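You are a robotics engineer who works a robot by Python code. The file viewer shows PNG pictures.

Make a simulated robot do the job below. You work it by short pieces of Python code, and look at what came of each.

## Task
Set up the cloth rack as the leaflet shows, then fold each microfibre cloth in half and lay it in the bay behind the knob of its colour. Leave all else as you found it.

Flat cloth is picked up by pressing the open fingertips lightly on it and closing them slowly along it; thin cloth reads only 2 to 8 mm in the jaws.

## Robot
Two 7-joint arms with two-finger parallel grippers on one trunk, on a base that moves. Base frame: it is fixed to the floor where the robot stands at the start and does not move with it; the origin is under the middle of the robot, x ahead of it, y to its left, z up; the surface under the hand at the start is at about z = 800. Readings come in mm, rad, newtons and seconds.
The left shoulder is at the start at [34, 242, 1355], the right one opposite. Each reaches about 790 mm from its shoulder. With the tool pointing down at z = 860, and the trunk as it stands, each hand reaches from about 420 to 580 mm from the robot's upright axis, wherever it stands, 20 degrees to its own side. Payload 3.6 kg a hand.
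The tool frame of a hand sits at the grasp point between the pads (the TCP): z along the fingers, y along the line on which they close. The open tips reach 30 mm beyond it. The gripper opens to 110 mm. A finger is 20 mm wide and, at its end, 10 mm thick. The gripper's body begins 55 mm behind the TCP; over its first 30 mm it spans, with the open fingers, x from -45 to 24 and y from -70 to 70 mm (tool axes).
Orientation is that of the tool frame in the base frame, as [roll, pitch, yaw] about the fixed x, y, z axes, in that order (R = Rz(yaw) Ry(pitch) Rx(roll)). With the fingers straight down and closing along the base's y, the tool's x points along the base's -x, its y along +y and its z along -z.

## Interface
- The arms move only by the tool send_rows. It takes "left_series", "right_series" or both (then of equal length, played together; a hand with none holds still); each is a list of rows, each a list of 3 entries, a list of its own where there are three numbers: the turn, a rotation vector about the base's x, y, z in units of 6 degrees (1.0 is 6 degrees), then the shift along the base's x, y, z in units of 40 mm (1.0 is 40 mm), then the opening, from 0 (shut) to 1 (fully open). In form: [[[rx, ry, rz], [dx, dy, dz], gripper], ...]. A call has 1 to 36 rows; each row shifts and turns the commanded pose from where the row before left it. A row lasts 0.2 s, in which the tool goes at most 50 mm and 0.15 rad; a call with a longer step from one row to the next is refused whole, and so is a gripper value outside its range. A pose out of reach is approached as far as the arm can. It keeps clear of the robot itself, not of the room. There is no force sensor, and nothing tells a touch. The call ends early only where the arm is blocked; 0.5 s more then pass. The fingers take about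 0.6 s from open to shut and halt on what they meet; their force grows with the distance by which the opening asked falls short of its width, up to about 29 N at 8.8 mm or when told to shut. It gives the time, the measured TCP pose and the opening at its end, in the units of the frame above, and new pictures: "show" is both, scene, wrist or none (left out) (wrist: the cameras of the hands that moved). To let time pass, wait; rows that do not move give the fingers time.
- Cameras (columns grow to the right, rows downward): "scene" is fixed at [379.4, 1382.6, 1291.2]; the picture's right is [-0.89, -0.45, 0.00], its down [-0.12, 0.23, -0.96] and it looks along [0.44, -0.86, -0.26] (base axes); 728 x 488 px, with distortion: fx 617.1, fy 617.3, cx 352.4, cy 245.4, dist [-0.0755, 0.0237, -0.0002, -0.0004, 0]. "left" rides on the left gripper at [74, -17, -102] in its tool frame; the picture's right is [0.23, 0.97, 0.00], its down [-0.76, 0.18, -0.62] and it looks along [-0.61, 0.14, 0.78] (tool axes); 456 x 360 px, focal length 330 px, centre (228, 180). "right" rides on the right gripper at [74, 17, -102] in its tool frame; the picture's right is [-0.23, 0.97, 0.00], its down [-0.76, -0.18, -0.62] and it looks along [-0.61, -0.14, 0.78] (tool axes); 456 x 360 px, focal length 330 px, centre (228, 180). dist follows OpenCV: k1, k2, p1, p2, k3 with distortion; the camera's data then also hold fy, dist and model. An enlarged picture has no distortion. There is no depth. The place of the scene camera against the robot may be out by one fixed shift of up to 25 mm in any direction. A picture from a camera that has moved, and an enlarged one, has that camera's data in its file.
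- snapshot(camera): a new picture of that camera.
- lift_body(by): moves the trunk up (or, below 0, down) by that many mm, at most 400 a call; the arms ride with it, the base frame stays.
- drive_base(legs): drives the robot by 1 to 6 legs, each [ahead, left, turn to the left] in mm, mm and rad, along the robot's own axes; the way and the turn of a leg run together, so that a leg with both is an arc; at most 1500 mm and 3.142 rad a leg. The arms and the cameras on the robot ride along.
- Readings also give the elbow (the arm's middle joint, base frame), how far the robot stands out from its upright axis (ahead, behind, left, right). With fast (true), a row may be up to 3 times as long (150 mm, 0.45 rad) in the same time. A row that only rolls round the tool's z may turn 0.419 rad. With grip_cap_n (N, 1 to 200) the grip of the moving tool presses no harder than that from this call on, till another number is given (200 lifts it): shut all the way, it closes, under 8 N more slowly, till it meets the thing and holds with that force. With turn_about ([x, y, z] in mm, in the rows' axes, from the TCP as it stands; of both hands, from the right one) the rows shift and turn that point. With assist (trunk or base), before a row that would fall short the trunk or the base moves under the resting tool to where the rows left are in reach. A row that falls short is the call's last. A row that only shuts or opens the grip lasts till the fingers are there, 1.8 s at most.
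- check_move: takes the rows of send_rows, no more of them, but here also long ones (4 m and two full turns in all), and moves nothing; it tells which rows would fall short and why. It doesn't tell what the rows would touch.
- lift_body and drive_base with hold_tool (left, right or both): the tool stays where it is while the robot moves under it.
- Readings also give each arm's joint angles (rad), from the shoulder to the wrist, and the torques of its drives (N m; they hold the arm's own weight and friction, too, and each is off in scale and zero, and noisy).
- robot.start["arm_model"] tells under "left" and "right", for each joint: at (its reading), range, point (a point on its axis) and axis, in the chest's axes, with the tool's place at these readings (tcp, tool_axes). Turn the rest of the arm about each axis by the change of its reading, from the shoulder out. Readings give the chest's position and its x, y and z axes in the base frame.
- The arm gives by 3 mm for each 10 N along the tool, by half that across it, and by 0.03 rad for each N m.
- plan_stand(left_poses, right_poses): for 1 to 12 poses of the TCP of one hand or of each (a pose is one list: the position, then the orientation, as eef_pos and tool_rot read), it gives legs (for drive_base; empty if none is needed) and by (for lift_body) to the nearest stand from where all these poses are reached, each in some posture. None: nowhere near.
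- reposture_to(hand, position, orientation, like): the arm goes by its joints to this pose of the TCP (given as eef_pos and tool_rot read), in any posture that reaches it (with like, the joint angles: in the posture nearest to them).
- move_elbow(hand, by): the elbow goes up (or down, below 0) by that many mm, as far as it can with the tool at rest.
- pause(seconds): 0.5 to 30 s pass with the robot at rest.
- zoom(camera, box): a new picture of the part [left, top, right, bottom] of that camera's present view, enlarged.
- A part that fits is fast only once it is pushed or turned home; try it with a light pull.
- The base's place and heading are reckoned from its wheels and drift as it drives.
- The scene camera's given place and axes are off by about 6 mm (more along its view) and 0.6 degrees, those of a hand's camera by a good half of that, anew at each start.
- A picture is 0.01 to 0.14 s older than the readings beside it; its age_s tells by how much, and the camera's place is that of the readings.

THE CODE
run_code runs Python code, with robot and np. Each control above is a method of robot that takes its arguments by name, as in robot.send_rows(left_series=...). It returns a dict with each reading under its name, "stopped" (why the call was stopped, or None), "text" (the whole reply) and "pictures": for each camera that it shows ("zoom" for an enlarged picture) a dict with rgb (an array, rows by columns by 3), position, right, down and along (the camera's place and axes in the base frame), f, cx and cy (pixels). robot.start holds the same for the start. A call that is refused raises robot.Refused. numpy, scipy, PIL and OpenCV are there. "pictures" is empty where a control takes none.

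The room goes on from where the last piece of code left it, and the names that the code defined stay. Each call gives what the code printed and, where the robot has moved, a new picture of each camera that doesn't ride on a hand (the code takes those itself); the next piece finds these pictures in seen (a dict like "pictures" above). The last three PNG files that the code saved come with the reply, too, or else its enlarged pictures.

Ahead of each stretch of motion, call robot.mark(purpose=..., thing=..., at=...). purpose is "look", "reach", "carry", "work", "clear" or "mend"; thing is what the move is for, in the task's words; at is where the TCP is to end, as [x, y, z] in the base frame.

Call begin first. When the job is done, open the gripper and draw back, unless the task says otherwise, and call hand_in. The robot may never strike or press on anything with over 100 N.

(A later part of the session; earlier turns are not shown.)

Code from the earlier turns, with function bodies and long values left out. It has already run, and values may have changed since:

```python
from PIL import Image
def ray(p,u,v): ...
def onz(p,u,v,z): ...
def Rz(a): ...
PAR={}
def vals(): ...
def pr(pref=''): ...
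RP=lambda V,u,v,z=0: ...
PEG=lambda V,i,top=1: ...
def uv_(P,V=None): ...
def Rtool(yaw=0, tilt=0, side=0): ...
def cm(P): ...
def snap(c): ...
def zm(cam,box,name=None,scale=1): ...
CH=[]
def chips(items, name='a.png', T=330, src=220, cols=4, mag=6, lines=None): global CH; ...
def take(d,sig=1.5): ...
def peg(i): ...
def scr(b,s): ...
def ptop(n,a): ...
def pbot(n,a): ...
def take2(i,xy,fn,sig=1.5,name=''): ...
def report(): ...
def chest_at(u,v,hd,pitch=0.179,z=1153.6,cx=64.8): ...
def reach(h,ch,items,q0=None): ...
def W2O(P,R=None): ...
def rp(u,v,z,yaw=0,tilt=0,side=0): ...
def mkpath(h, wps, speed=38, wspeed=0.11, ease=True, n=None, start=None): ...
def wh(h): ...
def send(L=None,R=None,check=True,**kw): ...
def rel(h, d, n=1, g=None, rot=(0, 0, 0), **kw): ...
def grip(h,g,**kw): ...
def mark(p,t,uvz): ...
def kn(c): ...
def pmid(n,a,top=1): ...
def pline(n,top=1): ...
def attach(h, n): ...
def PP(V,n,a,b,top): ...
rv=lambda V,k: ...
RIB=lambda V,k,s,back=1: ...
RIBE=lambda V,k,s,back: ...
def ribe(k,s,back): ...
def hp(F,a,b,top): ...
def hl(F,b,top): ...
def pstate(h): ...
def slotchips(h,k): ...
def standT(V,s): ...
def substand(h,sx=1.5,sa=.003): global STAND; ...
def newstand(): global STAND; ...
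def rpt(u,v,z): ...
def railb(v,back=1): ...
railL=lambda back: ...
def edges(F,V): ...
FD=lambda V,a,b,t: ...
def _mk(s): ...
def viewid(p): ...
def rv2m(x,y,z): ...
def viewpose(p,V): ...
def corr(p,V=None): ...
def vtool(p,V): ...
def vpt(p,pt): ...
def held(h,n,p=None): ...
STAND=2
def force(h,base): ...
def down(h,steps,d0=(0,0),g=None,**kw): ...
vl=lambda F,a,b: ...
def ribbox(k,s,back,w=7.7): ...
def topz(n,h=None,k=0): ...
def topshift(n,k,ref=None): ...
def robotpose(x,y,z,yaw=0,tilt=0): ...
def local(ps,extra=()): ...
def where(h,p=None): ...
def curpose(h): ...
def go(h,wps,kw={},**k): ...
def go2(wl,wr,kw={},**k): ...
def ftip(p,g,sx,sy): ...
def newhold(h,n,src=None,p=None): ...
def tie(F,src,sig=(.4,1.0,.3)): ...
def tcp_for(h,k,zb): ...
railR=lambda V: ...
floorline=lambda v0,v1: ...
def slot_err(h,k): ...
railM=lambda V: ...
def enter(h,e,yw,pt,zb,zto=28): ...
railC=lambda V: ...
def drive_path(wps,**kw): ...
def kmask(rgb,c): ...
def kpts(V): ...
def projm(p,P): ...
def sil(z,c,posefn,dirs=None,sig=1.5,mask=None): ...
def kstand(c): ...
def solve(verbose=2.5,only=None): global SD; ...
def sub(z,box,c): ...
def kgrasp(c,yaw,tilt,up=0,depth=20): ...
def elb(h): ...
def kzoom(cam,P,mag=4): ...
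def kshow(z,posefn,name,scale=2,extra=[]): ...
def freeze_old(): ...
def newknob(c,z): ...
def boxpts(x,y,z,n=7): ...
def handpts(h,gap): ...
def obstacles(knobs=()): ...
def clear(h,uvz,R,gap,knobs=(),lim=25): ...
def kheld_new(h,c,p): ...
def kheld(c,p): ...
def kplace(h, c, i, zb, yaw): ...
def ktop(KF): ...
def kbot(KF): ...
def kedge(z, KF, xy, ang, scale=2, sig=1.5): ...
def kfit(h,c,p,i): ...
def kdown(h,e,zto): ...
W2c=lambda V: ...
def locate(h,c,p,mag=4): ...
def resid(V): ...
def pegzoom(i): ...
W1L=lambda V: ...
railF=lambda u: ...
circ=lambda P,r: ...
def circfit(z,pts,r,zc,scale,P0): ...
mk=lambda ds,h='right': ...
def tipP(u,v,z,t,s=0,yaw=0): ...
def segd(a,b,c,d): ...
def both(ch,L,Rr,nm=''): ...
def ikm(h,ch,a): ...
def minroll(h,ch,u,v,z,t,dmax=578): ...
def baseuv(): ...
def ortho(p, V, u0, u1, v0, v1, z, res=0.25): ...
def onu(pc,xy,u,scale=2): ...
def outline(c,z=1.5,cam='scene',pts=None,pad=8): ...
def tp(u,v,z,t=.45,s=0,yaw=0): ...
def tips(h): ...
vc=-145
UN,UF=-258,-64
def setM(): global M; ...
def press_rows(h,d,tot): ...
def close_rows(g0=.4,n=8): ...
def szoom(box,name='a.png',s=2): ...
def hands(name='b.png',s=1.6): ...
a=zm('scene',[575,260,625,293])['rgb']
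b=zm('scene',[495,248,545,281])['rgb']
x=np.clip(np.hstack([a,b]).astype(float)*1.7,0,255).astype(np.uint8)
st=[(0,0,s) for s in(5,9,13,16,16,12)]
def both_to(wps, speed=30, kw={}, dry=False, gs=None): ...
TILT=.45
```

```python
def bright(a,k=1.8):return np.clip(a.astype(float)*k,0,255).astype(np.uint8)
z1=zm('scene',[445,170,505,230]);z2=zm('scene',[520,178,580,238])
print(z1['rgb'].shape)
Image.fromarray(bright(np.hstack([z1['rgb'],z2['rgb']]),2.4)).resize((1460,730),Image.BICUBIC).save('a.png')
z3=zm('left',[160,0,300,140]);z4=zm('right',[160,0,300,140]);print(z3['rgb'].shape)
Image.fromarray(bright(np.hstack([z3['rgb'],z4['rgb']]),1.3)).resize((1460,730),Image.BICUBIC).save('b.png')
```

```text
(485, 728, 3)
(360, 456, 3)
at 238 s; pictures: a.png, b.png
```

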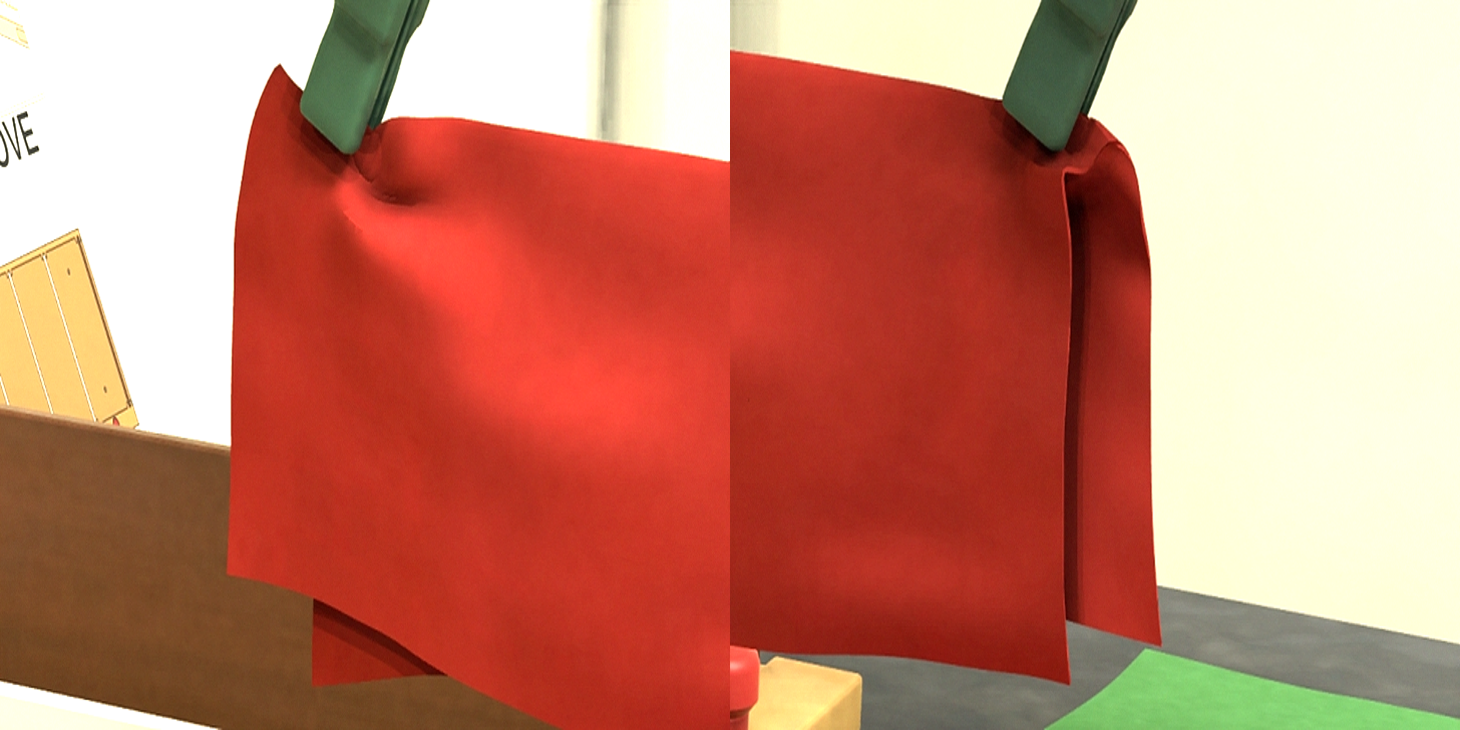

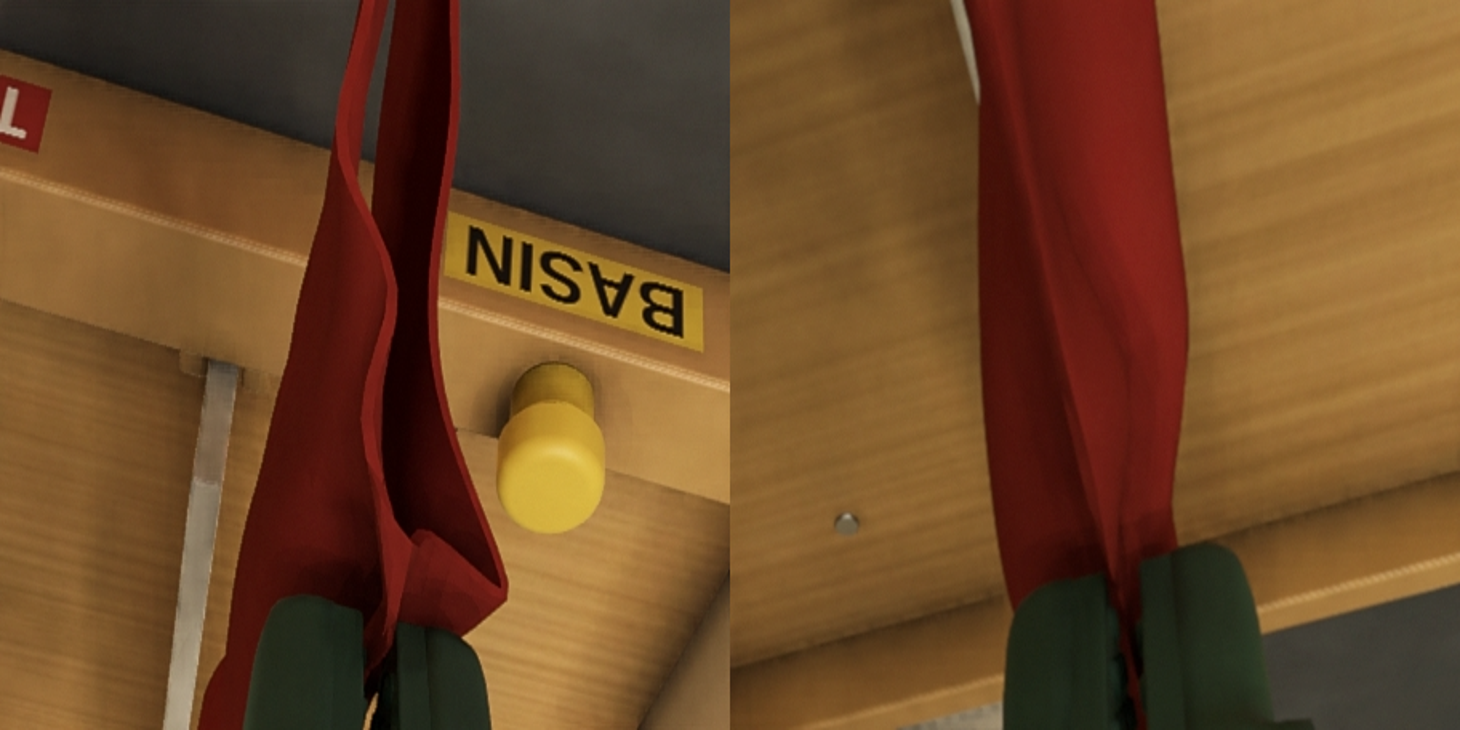

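```python
V=vals()
def onv(pc,uv,v):
    d=ray(pc,*uv);d=np.array(d[1] if isinstance(d,tuple) else d);o=pc['position'];n=Rz(V['R_a'])[:,1]
    s=((RP(V,0,v,0)-o)@n)/(d@n);P=o+s*d;return np.r_[uv_(P),P[2]-V['zt']].round(1)
f=lambda x,y,off=0:((x-off+.5)*728/730-.5,(y+.5)*485/730-.5)
c1,c2=corr(z1),corr(z2)
for nm,c,xy,v in(('far L',c1,f(228,575),-142),('far R',c1,f(313,686),-158),('peak',c1,f(279,65),-150),('far finger corner',c1,f(350,153),-142),('near L',c2,f(1069,684,730),-142),('near R',c2,f(1162,646,730),-160),('near finger',c2,f(1058,150,730),-142)):
    print(nm,onv(c,xy,v))
zz=zm('scene',[450,150,640,290]);cz=corr(zz);s=2
for xy in((118,468),(200,484),(300,524),(400,556),(500,562),(600,567),(680,571),(735,580)):print(onv(cz,((xy[0]+.5)/2-.5,(xy[1]+.5)/2-.5),-142))
```

```text
far L [ 105.4 -142.   110.8]
far R [  80.7 -158.    85.3]
peak [  95.8 -150.   224.9]
far finger corner [  66.4 -142.   209.3]
near L [-139.2 -142.    98.2]
near R [-161.9 -160.   105.7]
near finger [-127.1 -142.   208.7]
[ 106.3 -142.   111.1]
[  71.2 -142.   109. ]
[  29.1 -142.    98.6]
[ -11.9 -142.    91.5]
[ -51.2 -142.    94.5]
[ -89.4 -142.    97.9]
[-119.2 -142.   100.6]
[-139.5 -142.   100. ]
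at 238 s; pictures: 1147_zoom.png
```

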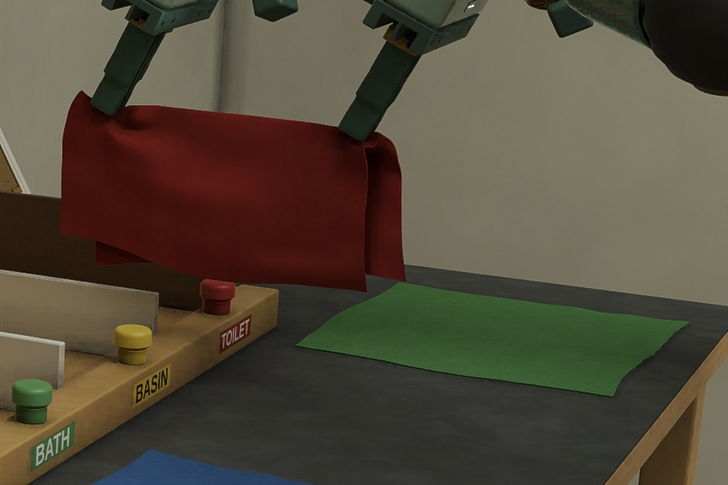

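```python
def scan(bu,bv,hd,t,un,path):
    ch=chest_at(bu,bv,hd)
    for (v,z,sl_,sr_) in path:
        o={}
        for h,u,s in(('left',un,sl_),('right',un+194,sr_)):
            q,e,d,pts,P=ikm(h,ch,(u,v,z,t,s));o[h]=(pts,P,d,e,q)
        l,r=o['left'],o['right']
        print((v,z,sl_,sr_),'L d%.0f e%.1f q2 %.2f | R d%.0f e%.1f q2 %.2f | Rfore-Lwrist %.0f'%(l[2],l[3],l[4][1],r[2],r[3],r[4][1],min(segd(r[0][3],r[0][5],l[0][5],l[1]),segd(r[0][3],r[0][5],l[0][3],l[0][5]))))
for bv,hd in((-265,.3),(-265,.33),(-280,.33)):
    print(bv,hd);scan(-506,bv,hd,.5,83,[(-195,190,0,.35),(-195,135,0,.3),(-240,80,-.1,.15),(-297,33,-.25,0)])
for h,u,s in(('left',83,-.25),('right',277,0),('right',277,-.1)):
    R=Rtool(0,.5,s);tcp=np.array([u,-297,33])-30*(Rz(-PAR['R_a'][0])@R)[:,2];print(h,s,clear(h,tcp,R,16,knobs=(3,),lim=30))
```

```text
-265 0.3
(-195, 190, 0, 0.35) L d511 e0.0 q2 -0.06 | R d569 e0.0 q2 0.29 | Rfore-Lwrist 164
(-195, 135, 0, 0.3) L d510 e0.0 q2 -0.05 | R d572 e0.0 q2 0.29 | Rfore-Lwrist 161
(-240, 80, -0.1, 0.15) L d525 e0.0 q2 -0.13 | R d569 e0.0 q2 0.32 | Rfore-Lwrist 150
(-297, 33, -0.25, 0) L d548 e0.0 q2 -0.23 | R d568 e0.0 q2 0.37 | Rfore-Lwrist 145
-265 0.33
(-195, 190, 0, 0.35) L d518 e0.0 q2 -0.10 | R d562 e0.0 q2 0.35 | Rfore-Lwrist 166
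(-195, 135, 0, 0.3) L d518 e0.0 q2 -0.09 | R d564 e0.0 q2 0.34 | Rfore-Lwrist 162
(-240, 80, -0.1, 0.15) L d532 e0.0 q2 -0.18 | R d561 e0.0 q2 0.38 | Rfore-Lwrist 152
(-297, 33, -0.25, 0) L d555 e4.4 q2 -0.25 | R d561 e0.0 q2 0.43 | Rfore-Lwrist 149
-280 0.33
(-195, 190, 0, 0.35) L d513 e0.0 q2 -0.07 | R d567 e0.0 q2 0.31 | Rfore-Lwrist 166
(-195, 135, 0, 0.3) L d512 e0.0 q2 -0.05 | R d570 e0.0 q2 0.30 | Rfore-Lwrist 163
(-240, 80, -0.1, 0.15) L d526 e0.0 q2 -0.13 | R d567 e0.0 q2 0.33 | Rfore-Lwrist 152
(-297, 33, -0.25, 0) L d549 e0.0 q2 -0.23 | R d565 e0.0 q2 0.39 | Rfore-Lwrist 147
left -0.25 ['body-panel4 23', 'body-knob3 27', 'fingers-table 24', 'fingers-floor 16', 'fingers-panel4 26', 'fingers-knob3 23']
right 0 ['body-panel4 4', 'fingers-table 28', 'fingers-floor 20', 'fingers-panel4 15']
right -0.1 ['body-panel4 8', 'fingers-table 27', 'fingers-floor 19', 'fingers-panel4 22']
at 238 s; pictures: none, as the robot has not moved
```

```python
mark('carry','red cloth',(262,-200,165))
r=drive_path([(-510,-265,.3)]);print(baseuv(),tips('left'),tips('right'))
freeze_old()
def kt(i):return lambda V:PEG(V,i,0)+[0,0,25.6]
chips([('left','scrF',scr(0,-1)),('left','scrB',scr(1,-1)),('left','rib4',ribe(4,1,1)),('left','rib3',ribe(3,-1,1)),('left','rib3',ribe(3,1,1)),('left','rib2',ribe(2,-1,1)),('right','rib4',ribe(4,1,1)),('right','rib3',ribe(3,-1,1))],'a.png',T=330,src=300,mag=4)
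hands()
```

```text
[[ 141.81 -106.42   -0.11]] goal 246.85817047545012 -240.07110421736067 0.18407296644713883
t 240.6 stopped None
left [790.4, -301.9, 1040.3] [-3.142, 0.454, 2.917] gap 1.9 q [1.688, -0.236, -1.286, 1.203, 1.642, -1.909, 1.564] elbow [587.4, -26.9, 1142.1]
right [980.0, -347.6, 1040.6] [-3.137, 0.45, 2.912] gap 2.1 q [1.639, 0.386, -1.096, 1.026, 1.522, -1.976, 1.562] elbow [679.0, -499.9, 1133.1]
base [245.3, -238.4, 0.184] chest [302.5, -227.3, 1155.4] [0.9673, 0.1815, -0.1771] out [731.0, 303.0, 306.0, 412.0] [-269.0, 494.0]
[]
[-511.74 -263.52    0.3 ] [  52.2 -264.4  213.3] [ 243.7 -288.2  213.9]
at 242 s; pictures: scene, a.png, b.png
```

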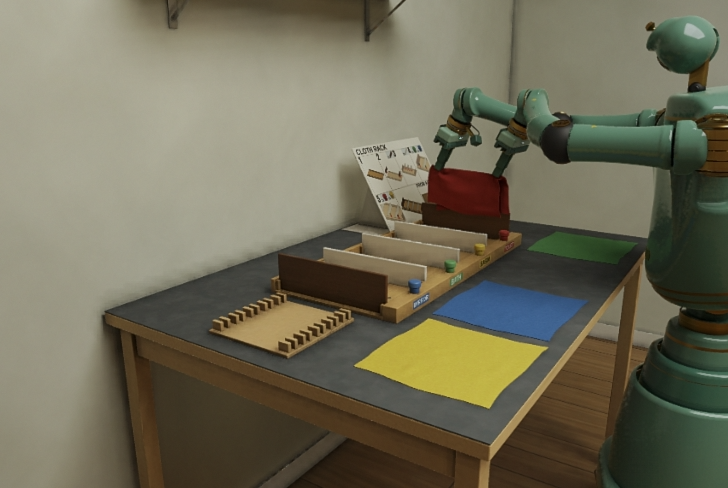

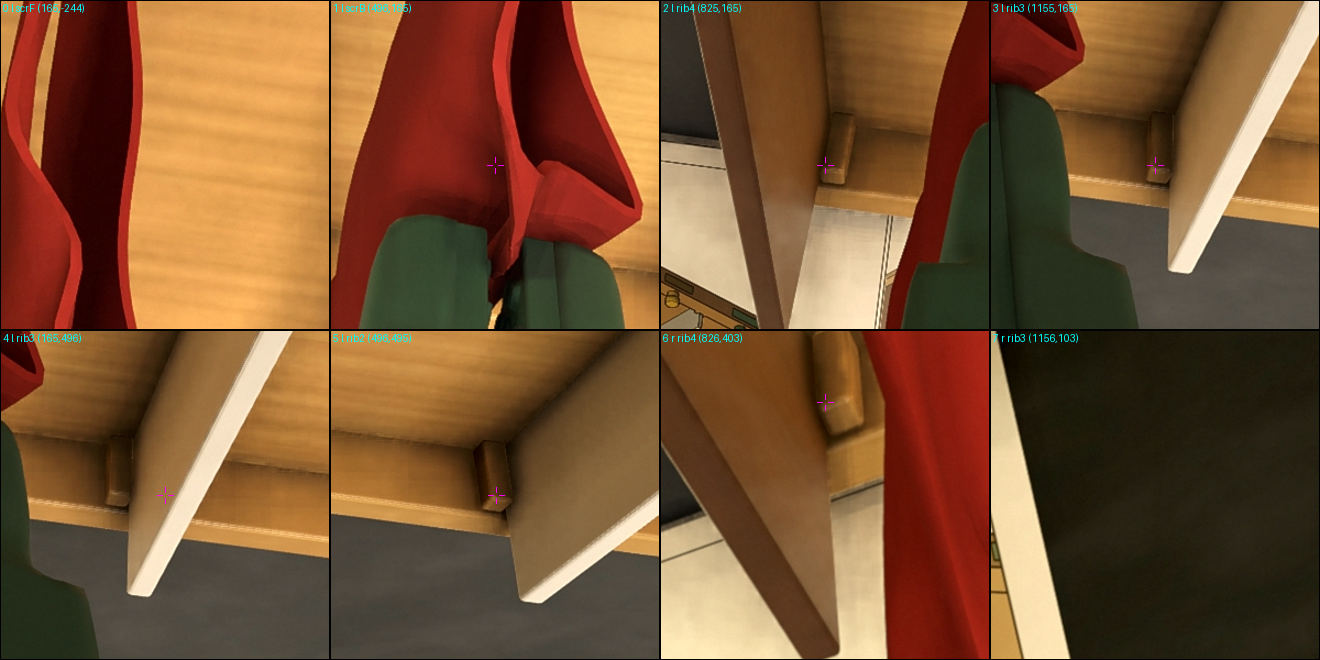

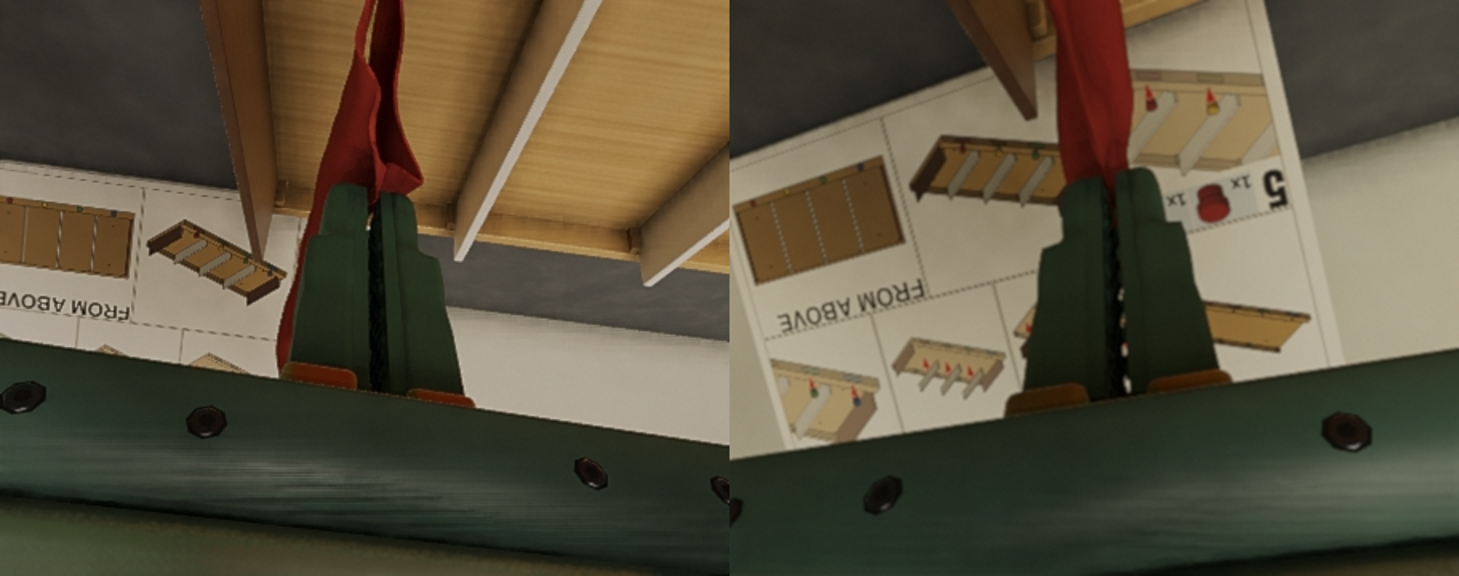

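```python
take({2:(833,165),3:(1158,169),5:(494,498),6:(843,400)},sig=3)
solve(9,only=local([CH[2]['z'],CH[6]['z']]));pr('s%d_'%STAND);print(baseuv(),tips('left'),tips('right'));setM()
TILT=.5;DU=83-UN
path=[(DU-8,-225,195,0,.22),(DU,-197,165,0,.33,20),(DU,-197,140,0,.32,15)]
both_to(path,dry=True)
both_to(path+[(DU,-206,114,0,.28),(DU,-245,75,-.1,.13),(DU,-297,36,-.25,-.1)],dry=True)
```

```text
rms 0.513
s7_x=-4.0±1.0; s7_y=-3.8±4.9; s7_a=-0.009365±0.0056
[-513.12 -269.68    0.3 ] [  50.7 -267.3  213.3] [ 242.  -291.3  214.3]
9 every row is in reach
14 every row is in reach
at 242 s; pictures: scene
```

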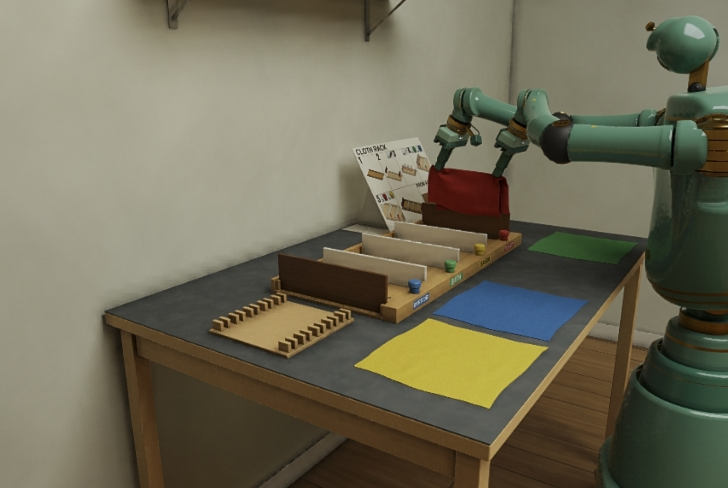

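```python
mark('carry','red cloth',(262,-297,62))
both_to(path,speed=25)
szoom([400,150,560,257]);hands()
```

```text
t=244.0 rows 9   chest z 1155.3
left uvz 68.8 -195.5 164.0  yaw -0.0029 tilt 0.5012 side -0.0014 gap 1.9 q [ 1.54 -0.08 -1.35  1.25  1.41 -1.73  1.5 ]
right uvz 264.6 -204.3 163.7  yaw 0.0016 tilt 0.5026 side 0.3240 gap 2.1 q [ 1.51  0.23 -0.99  0.72  1.34 -1.33  0.98]
[  83.1 -195.7  137.6] [ 278.2 -194.7  138.6]
at 245 s; pictures: scene, a.png, b.png
```

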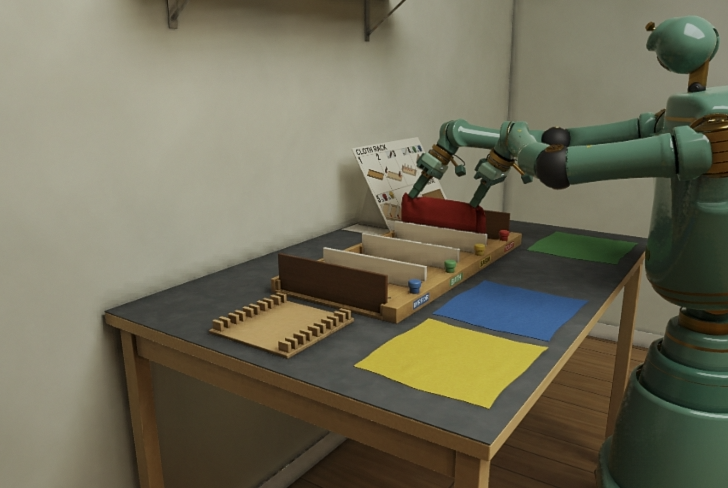

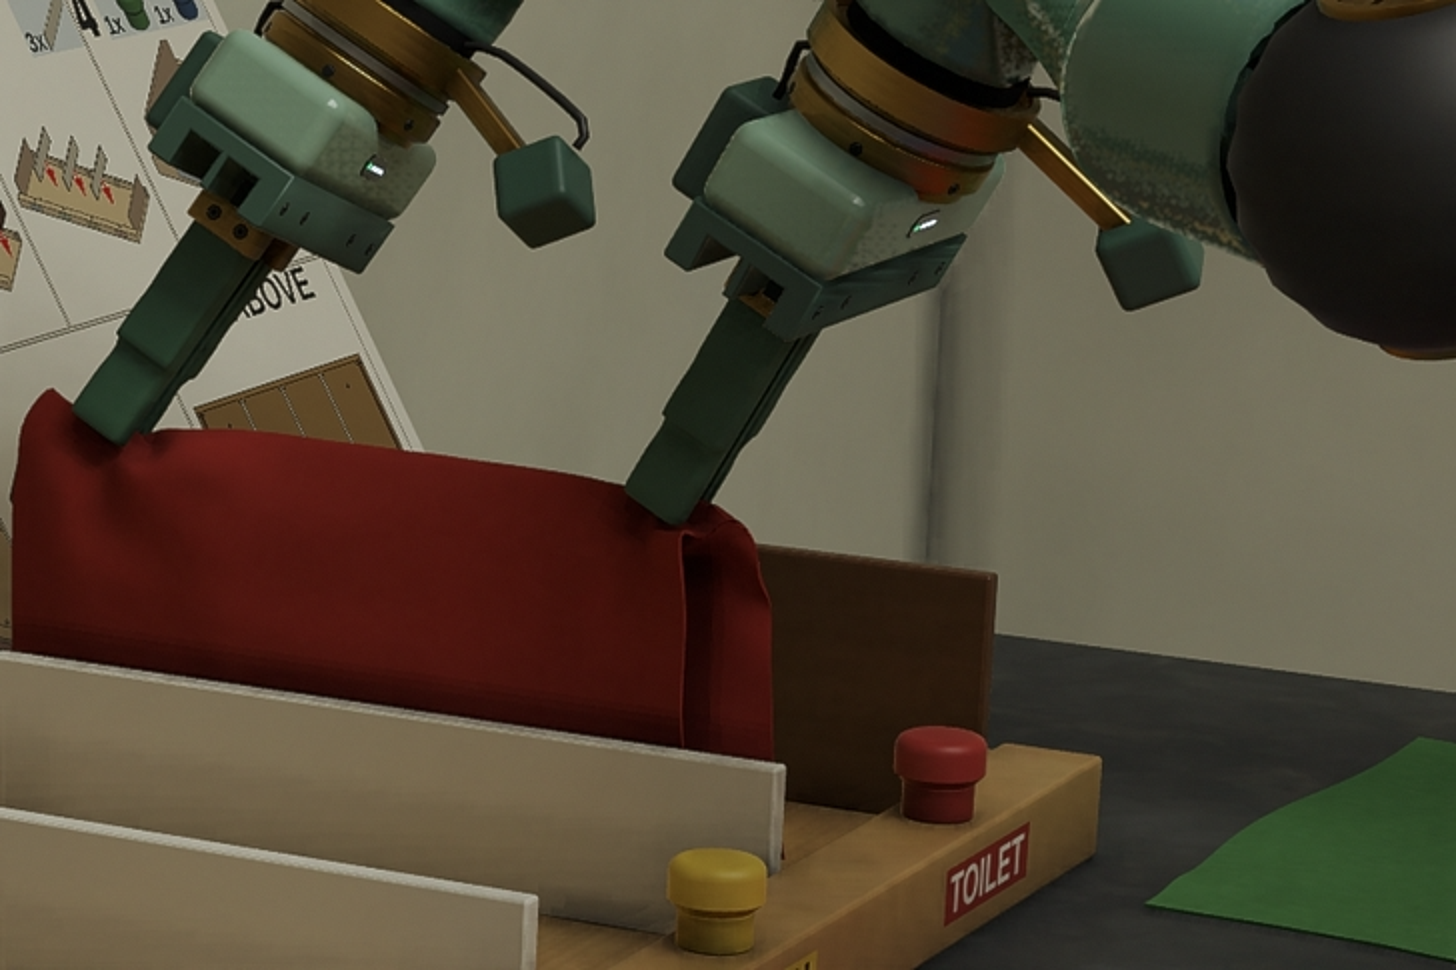

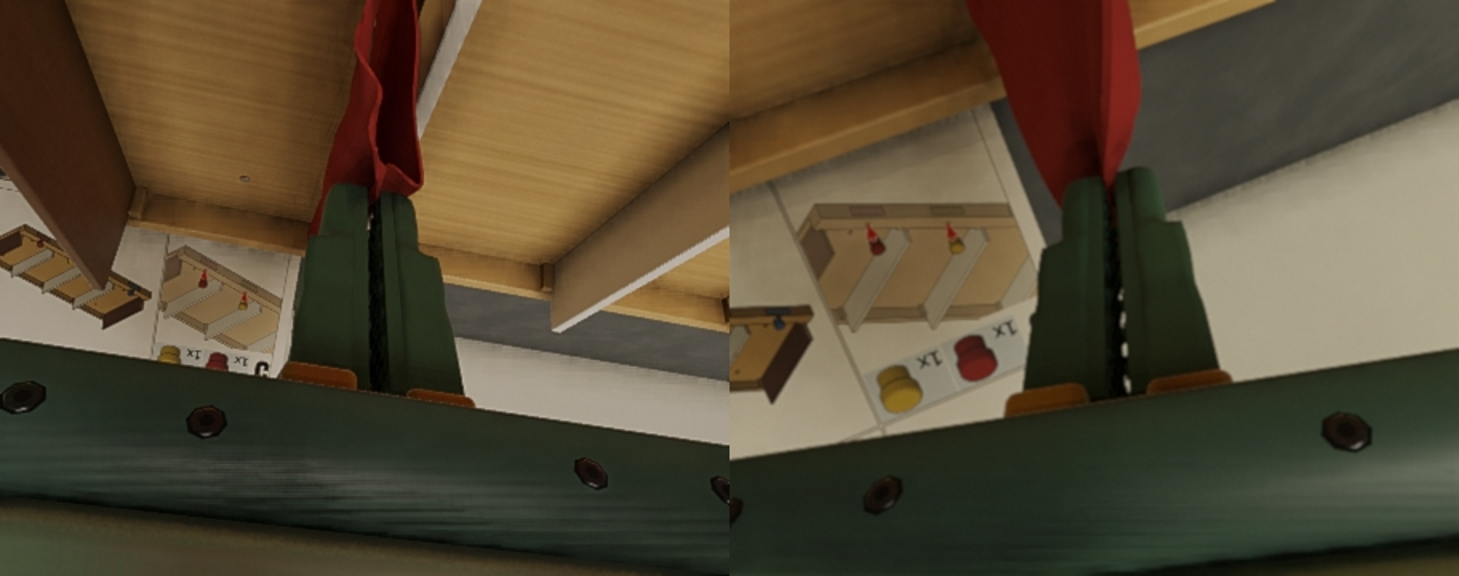

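```python
DU=86-UN
both_to([(DU,-205,123,0,.29),(DU,-217,107,-.03,.24),(DU,-245,80,-.1,.13)],speed=14)
szoom([400,165,560,272]);hands()
```

```text
t=246.9 rows 8   chest z 1155.3
left uvz 71.2 -243.1 107.3  yaw 0.0049 tilt 0.4993 side -0.0938 gap 1.9 q [ 1.43 -0.19 -1.38  1.1   1.26 -1.52  1.4 ]
right uvz 265.7 -249.9 105.5  yaw 0.0016 tilt 0.4982 side 0.1289 gap 2.1 q [ 1.44  0.25 -1.06  0.72  1.22 -1.35  1.07]
[  85.3 -245.8   81.1] [ 279.9 -246.1   79.4]
at 247 s; pictures: scene, a.png, b.png
```

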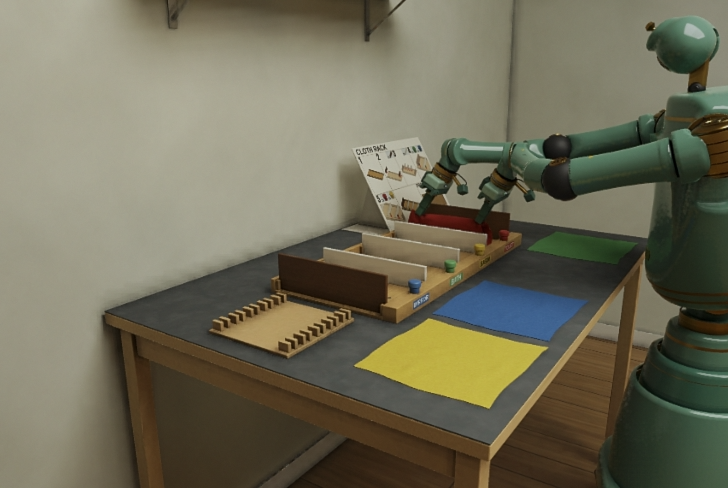

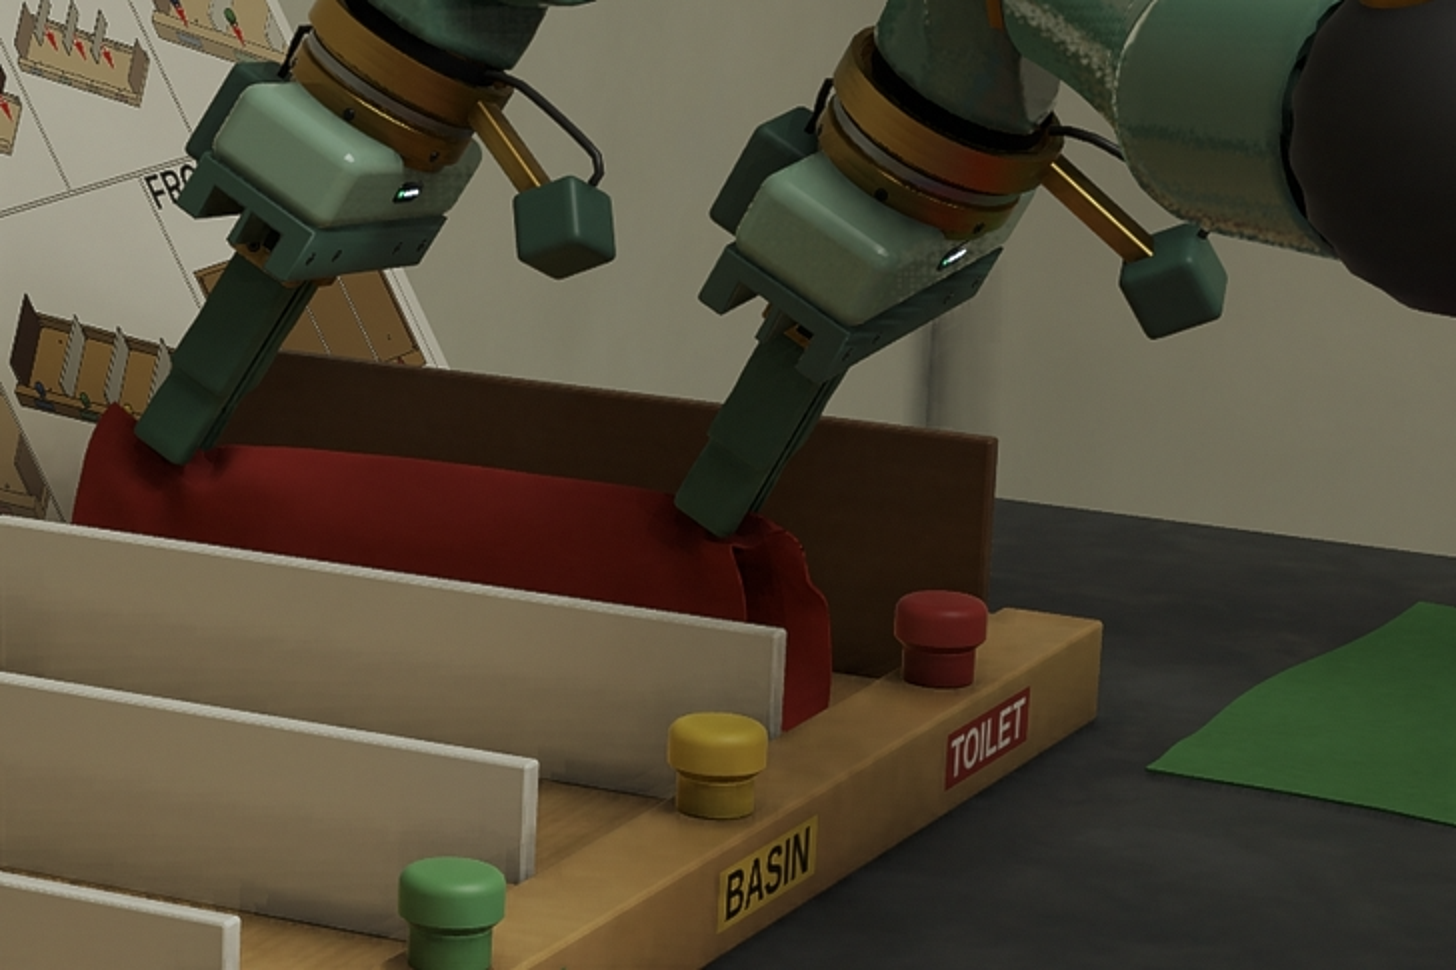

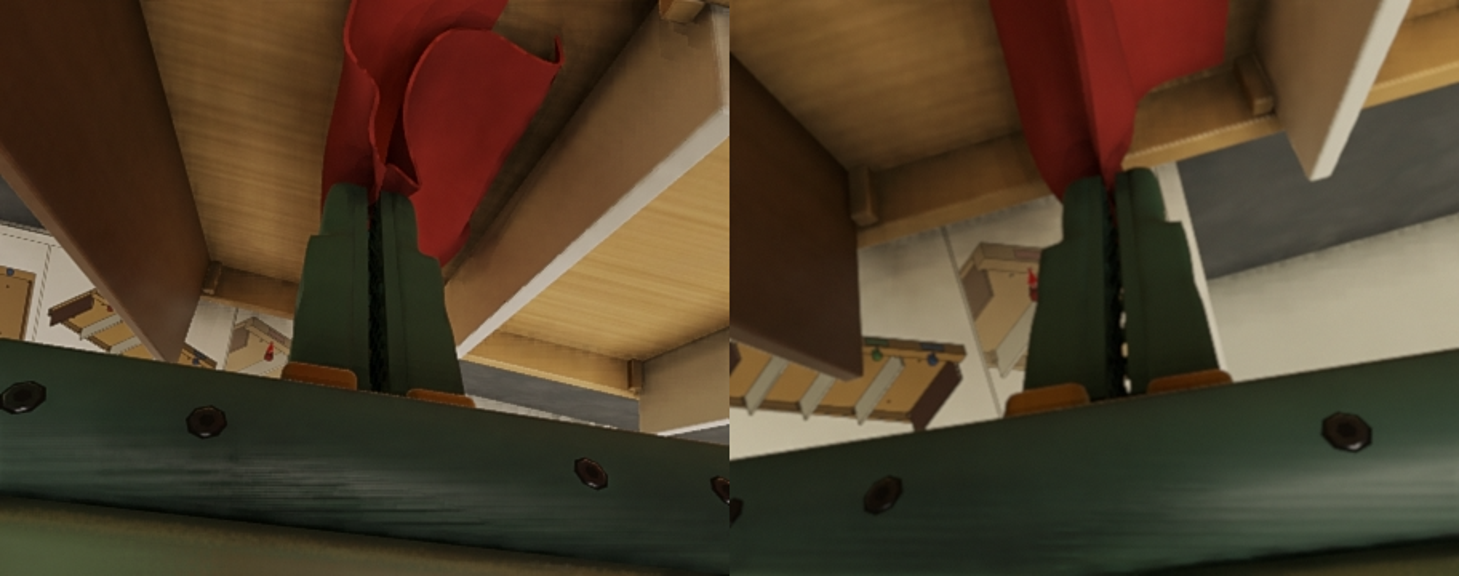

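```python
z=zm('left',[200,0,380,142]);Image.fromarray(bright(z['rgb'],1.6)).resize((912,720),Image.BICUBIC).save('a.png')
V=vals();pl=corr(snap('left'));pr_=corr(snap('right'))
for xy in((560,66),(556,38),(530,110),(490,190),(467,240),(507,2)):print('L',xy,uv_(onz(pl,xy[0]/1.6,xy[1]/1.6,V['zt']+11)).round())
for xy in((1227,5),(1224,65),(1180,78)):print('R',xy,uv_(onz(pr_,xy[0]/1.6-456,xy[1]/1.6,V['zt']+11)).round())
```

```text
L (560, 66) [  76. -193.]
L (556, 38) [  67. -199.]
L (530, 110) [  98. -194.]
L (490, 190) [ 150. -189.]
L (467, 240) [ 198. -183.]
L (507, 2) [  60. -219.]
R (1227, 5) [ 288. -191.]
R (1224, 65) [ 315. -190.]
R (1180, 78) [ 315. -207.]
at 247 s; pictures: a.png
```

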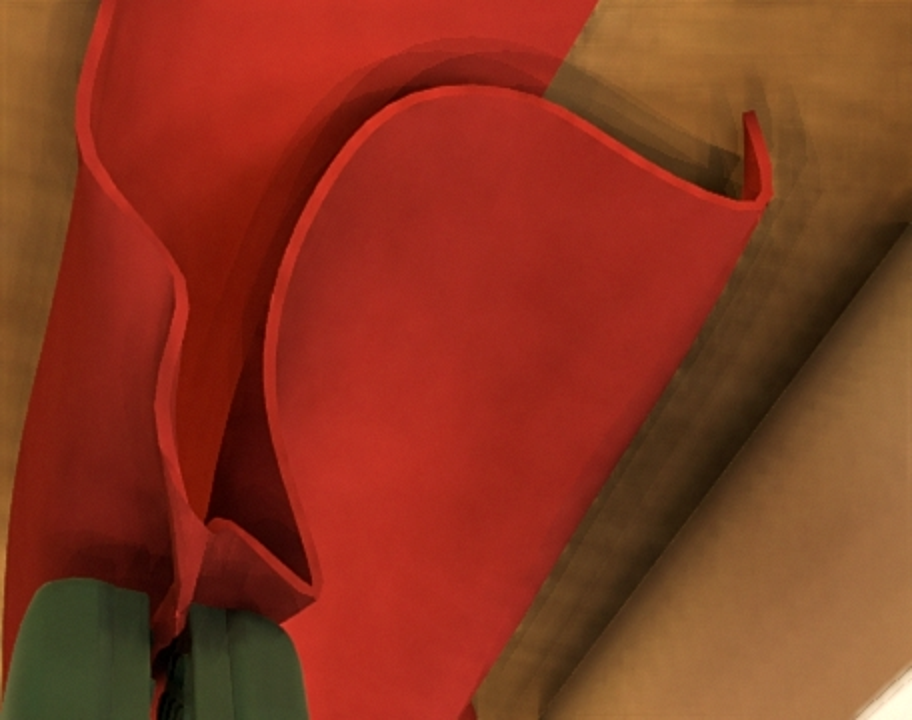

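```python
path=[(DU-1,-277,68,-.2,.0),(DU-2,-305,42,-.3,-.1)]
both_to(path,dry=True)
for h,u,s in(('left',84,-.3),('right',278,-.1)):
    R=Rtool(0,.5,s);tcp=np.array([u,-305,42])-30*(Rz(-PAR['R_a'][0])@R)[:,2];print(h,s,clear(h,tcp,R,18,knobs=(3,),lim=25))
both_to(path,speed=16)
szoom([400,165,560,272]);hands()
```

```text
5 every row is in reach
left -0.3 ['fingers-floor 24', 'fingers-panel4 17']
right -0.1 ['body-panel4 16', 'fingers-panel4 13']
t=249.5 rows 7   chest z 1156.3
left uvz 69.5 -297.0 68.3  yaw -0.0056 tilt 0.4958 side -0.3045 gap 1.9 q [ 1.32 -0.26 -1.35  0.97  1.2  -1.22  1.17]
right uvz 262.4 -302.5 68.7  yaw -0.0009 tilt 0.5026 side -0.1018 gap 2.1 q [ 1.42  0.29 -1.19  0.72  1.14 -1.43  1.22]
[  83.1 -306.1   43.1] [ 276.7 -305.6   42.6]
at 250 s; pictures: scene, a.png, b.png
```

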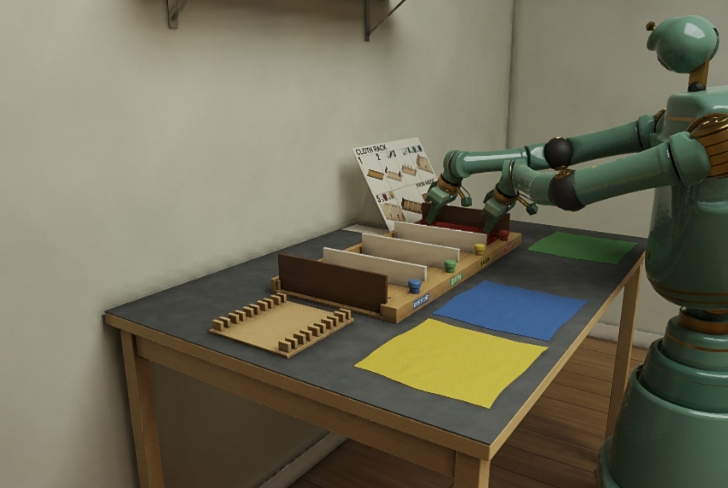

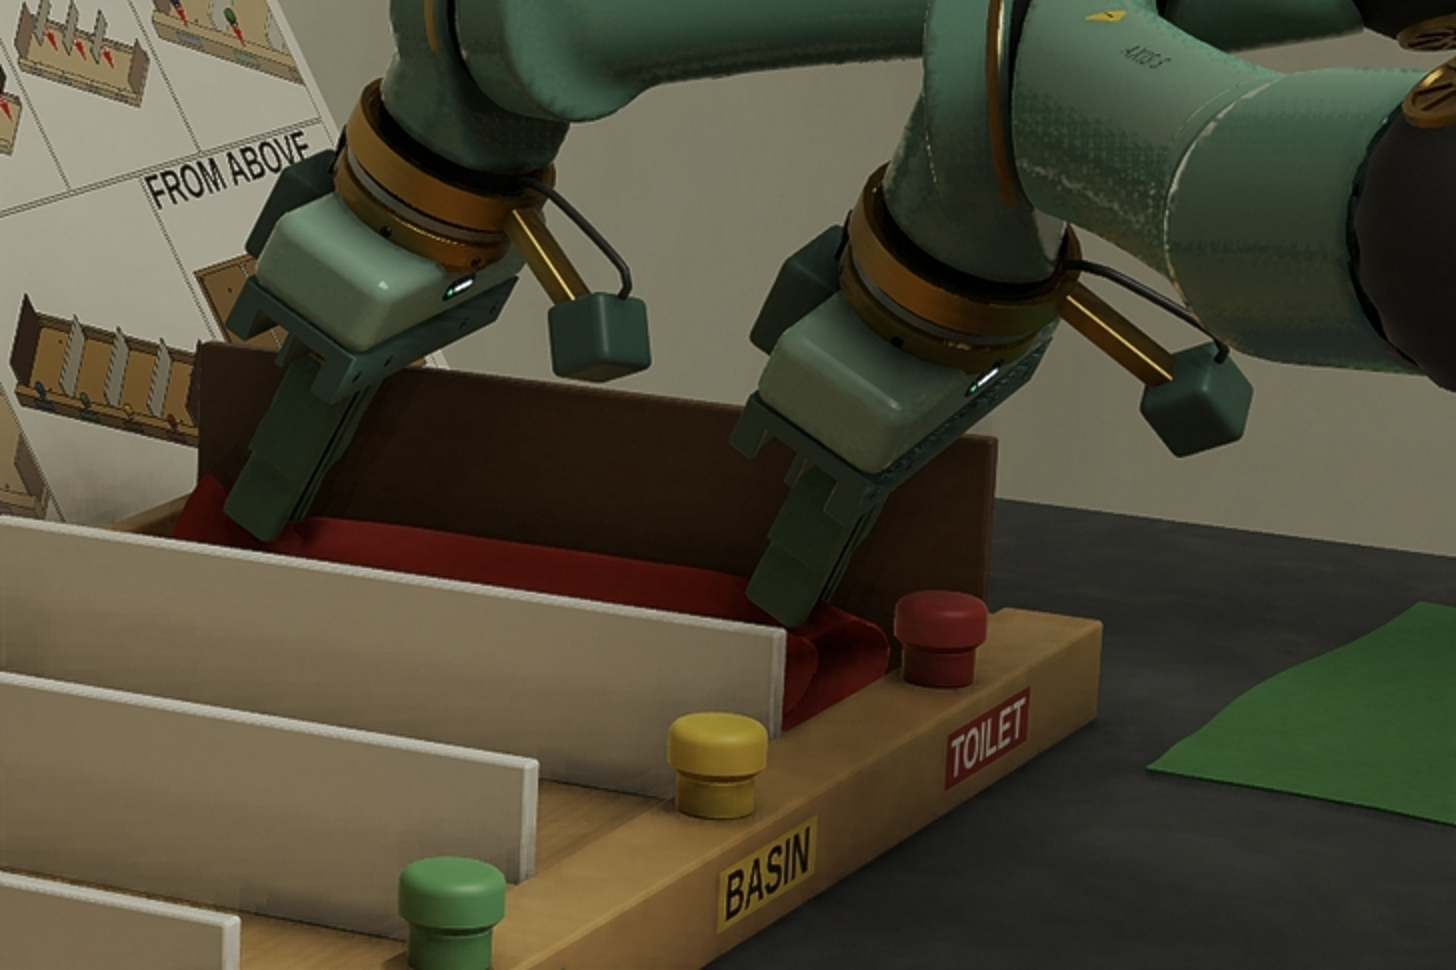

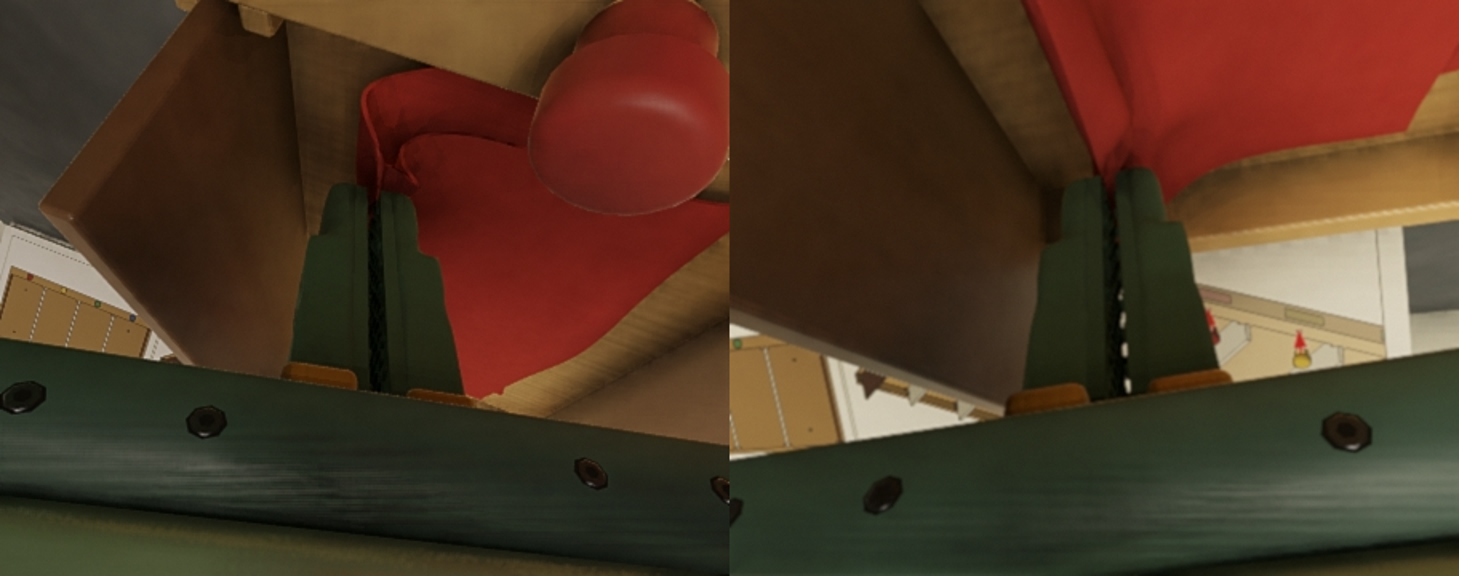

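```python
path=[(DU-2,-309,33,-.32,-.16)]
for h,u,s in(('left',84,-.32),('right',278,-.16)):
    R=Rtool(0,.5,s);tcp=np.array([u,-309,33])-30*(Rz(-PAR['R_a'][0])@R)[:,2];print(h,s,clear(h,tcp,R,16,knobs=(3,),lim=25))
both_to(path,speed=8)
mark('clear','red cloth',(250,-285,190))
def grip2(g):
    row=[[[0.,0.,0.],[0.,0.,0.],float(g)]];return send(row,row,check=False)
grip2(.15)
hands('a.png')
both_to([(DU-8,-303,65,-.3,-.12,16),(DU-35,-280,165,-.15,0)],speed=30)
hands('b.png')
```

```text
left -0.32 ['body-panel4 23', 'body-knob3 21', 'fingers-table 23', 'fingers-floor 15', 'fingers-panel4 14', 'fingers-knob3 24']
right -0.16 ['body-panel4 9', 'fingers-floor 18', 'fingers-panel4 11']
t=250.4 rows 2   chest z 1156.3
left uvz 71.4 -300.3 58.3  yaw 0.0044 tilt 0.5045 side -0.3188 gap 1.9 q [ 1.3  -0.27 -1.36  0.95  1.18 -1.18  1.15]
right uvz 263.2 -303.7 59.4  yaw 0.0011 tilt 0.4961 side -0.1592 gap 2.1 q [ 1.43  0.22 -1.21  0.6   1.11 -1.42  1.2 ]
[  85.2 -309.6   33.4] [ 277.3 -308.5   33.4]
t=251.1 rows 1   chest z 1156.2
left uvz 71.2 -300.1 57.7  yaw 0.0046 tilt 0.5037 side -0.3190 gap 15.8 q [ 1.3  -0.27 -1.36  0.95  1.18 -1.18  1.15]
right uvz 263.0 -304.1 59.7  yaw 0.0012 tilt 0.4954 side -0.1592 gap 16.9 q [ 1.43  0.23 -1.21  0.61  1.11 -1.42  1.2 ]
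t=253.1 rows 8   chest z 1155.8
left uvz 36.9 -275.6 191.3  yaw -0.0006 tilt 0.4962 side -0.1547 gap 15.8 q [ 1.55 -0.18 -1.31  1.31  1.45 -1.72  1.59]
right uvz 229.2 -279.1 189.9  yaw -0.0034 tilt 0.5019 side -0.0026 gap 16.9 q [ 1.52  0.41 -1.09  1.12  1.37 -1.81  1.45]
[  51.  -280.2  165.2] [ 243.6 -279.3  163.6]
at 253 s; pictures: scene, a.png, b.png
```

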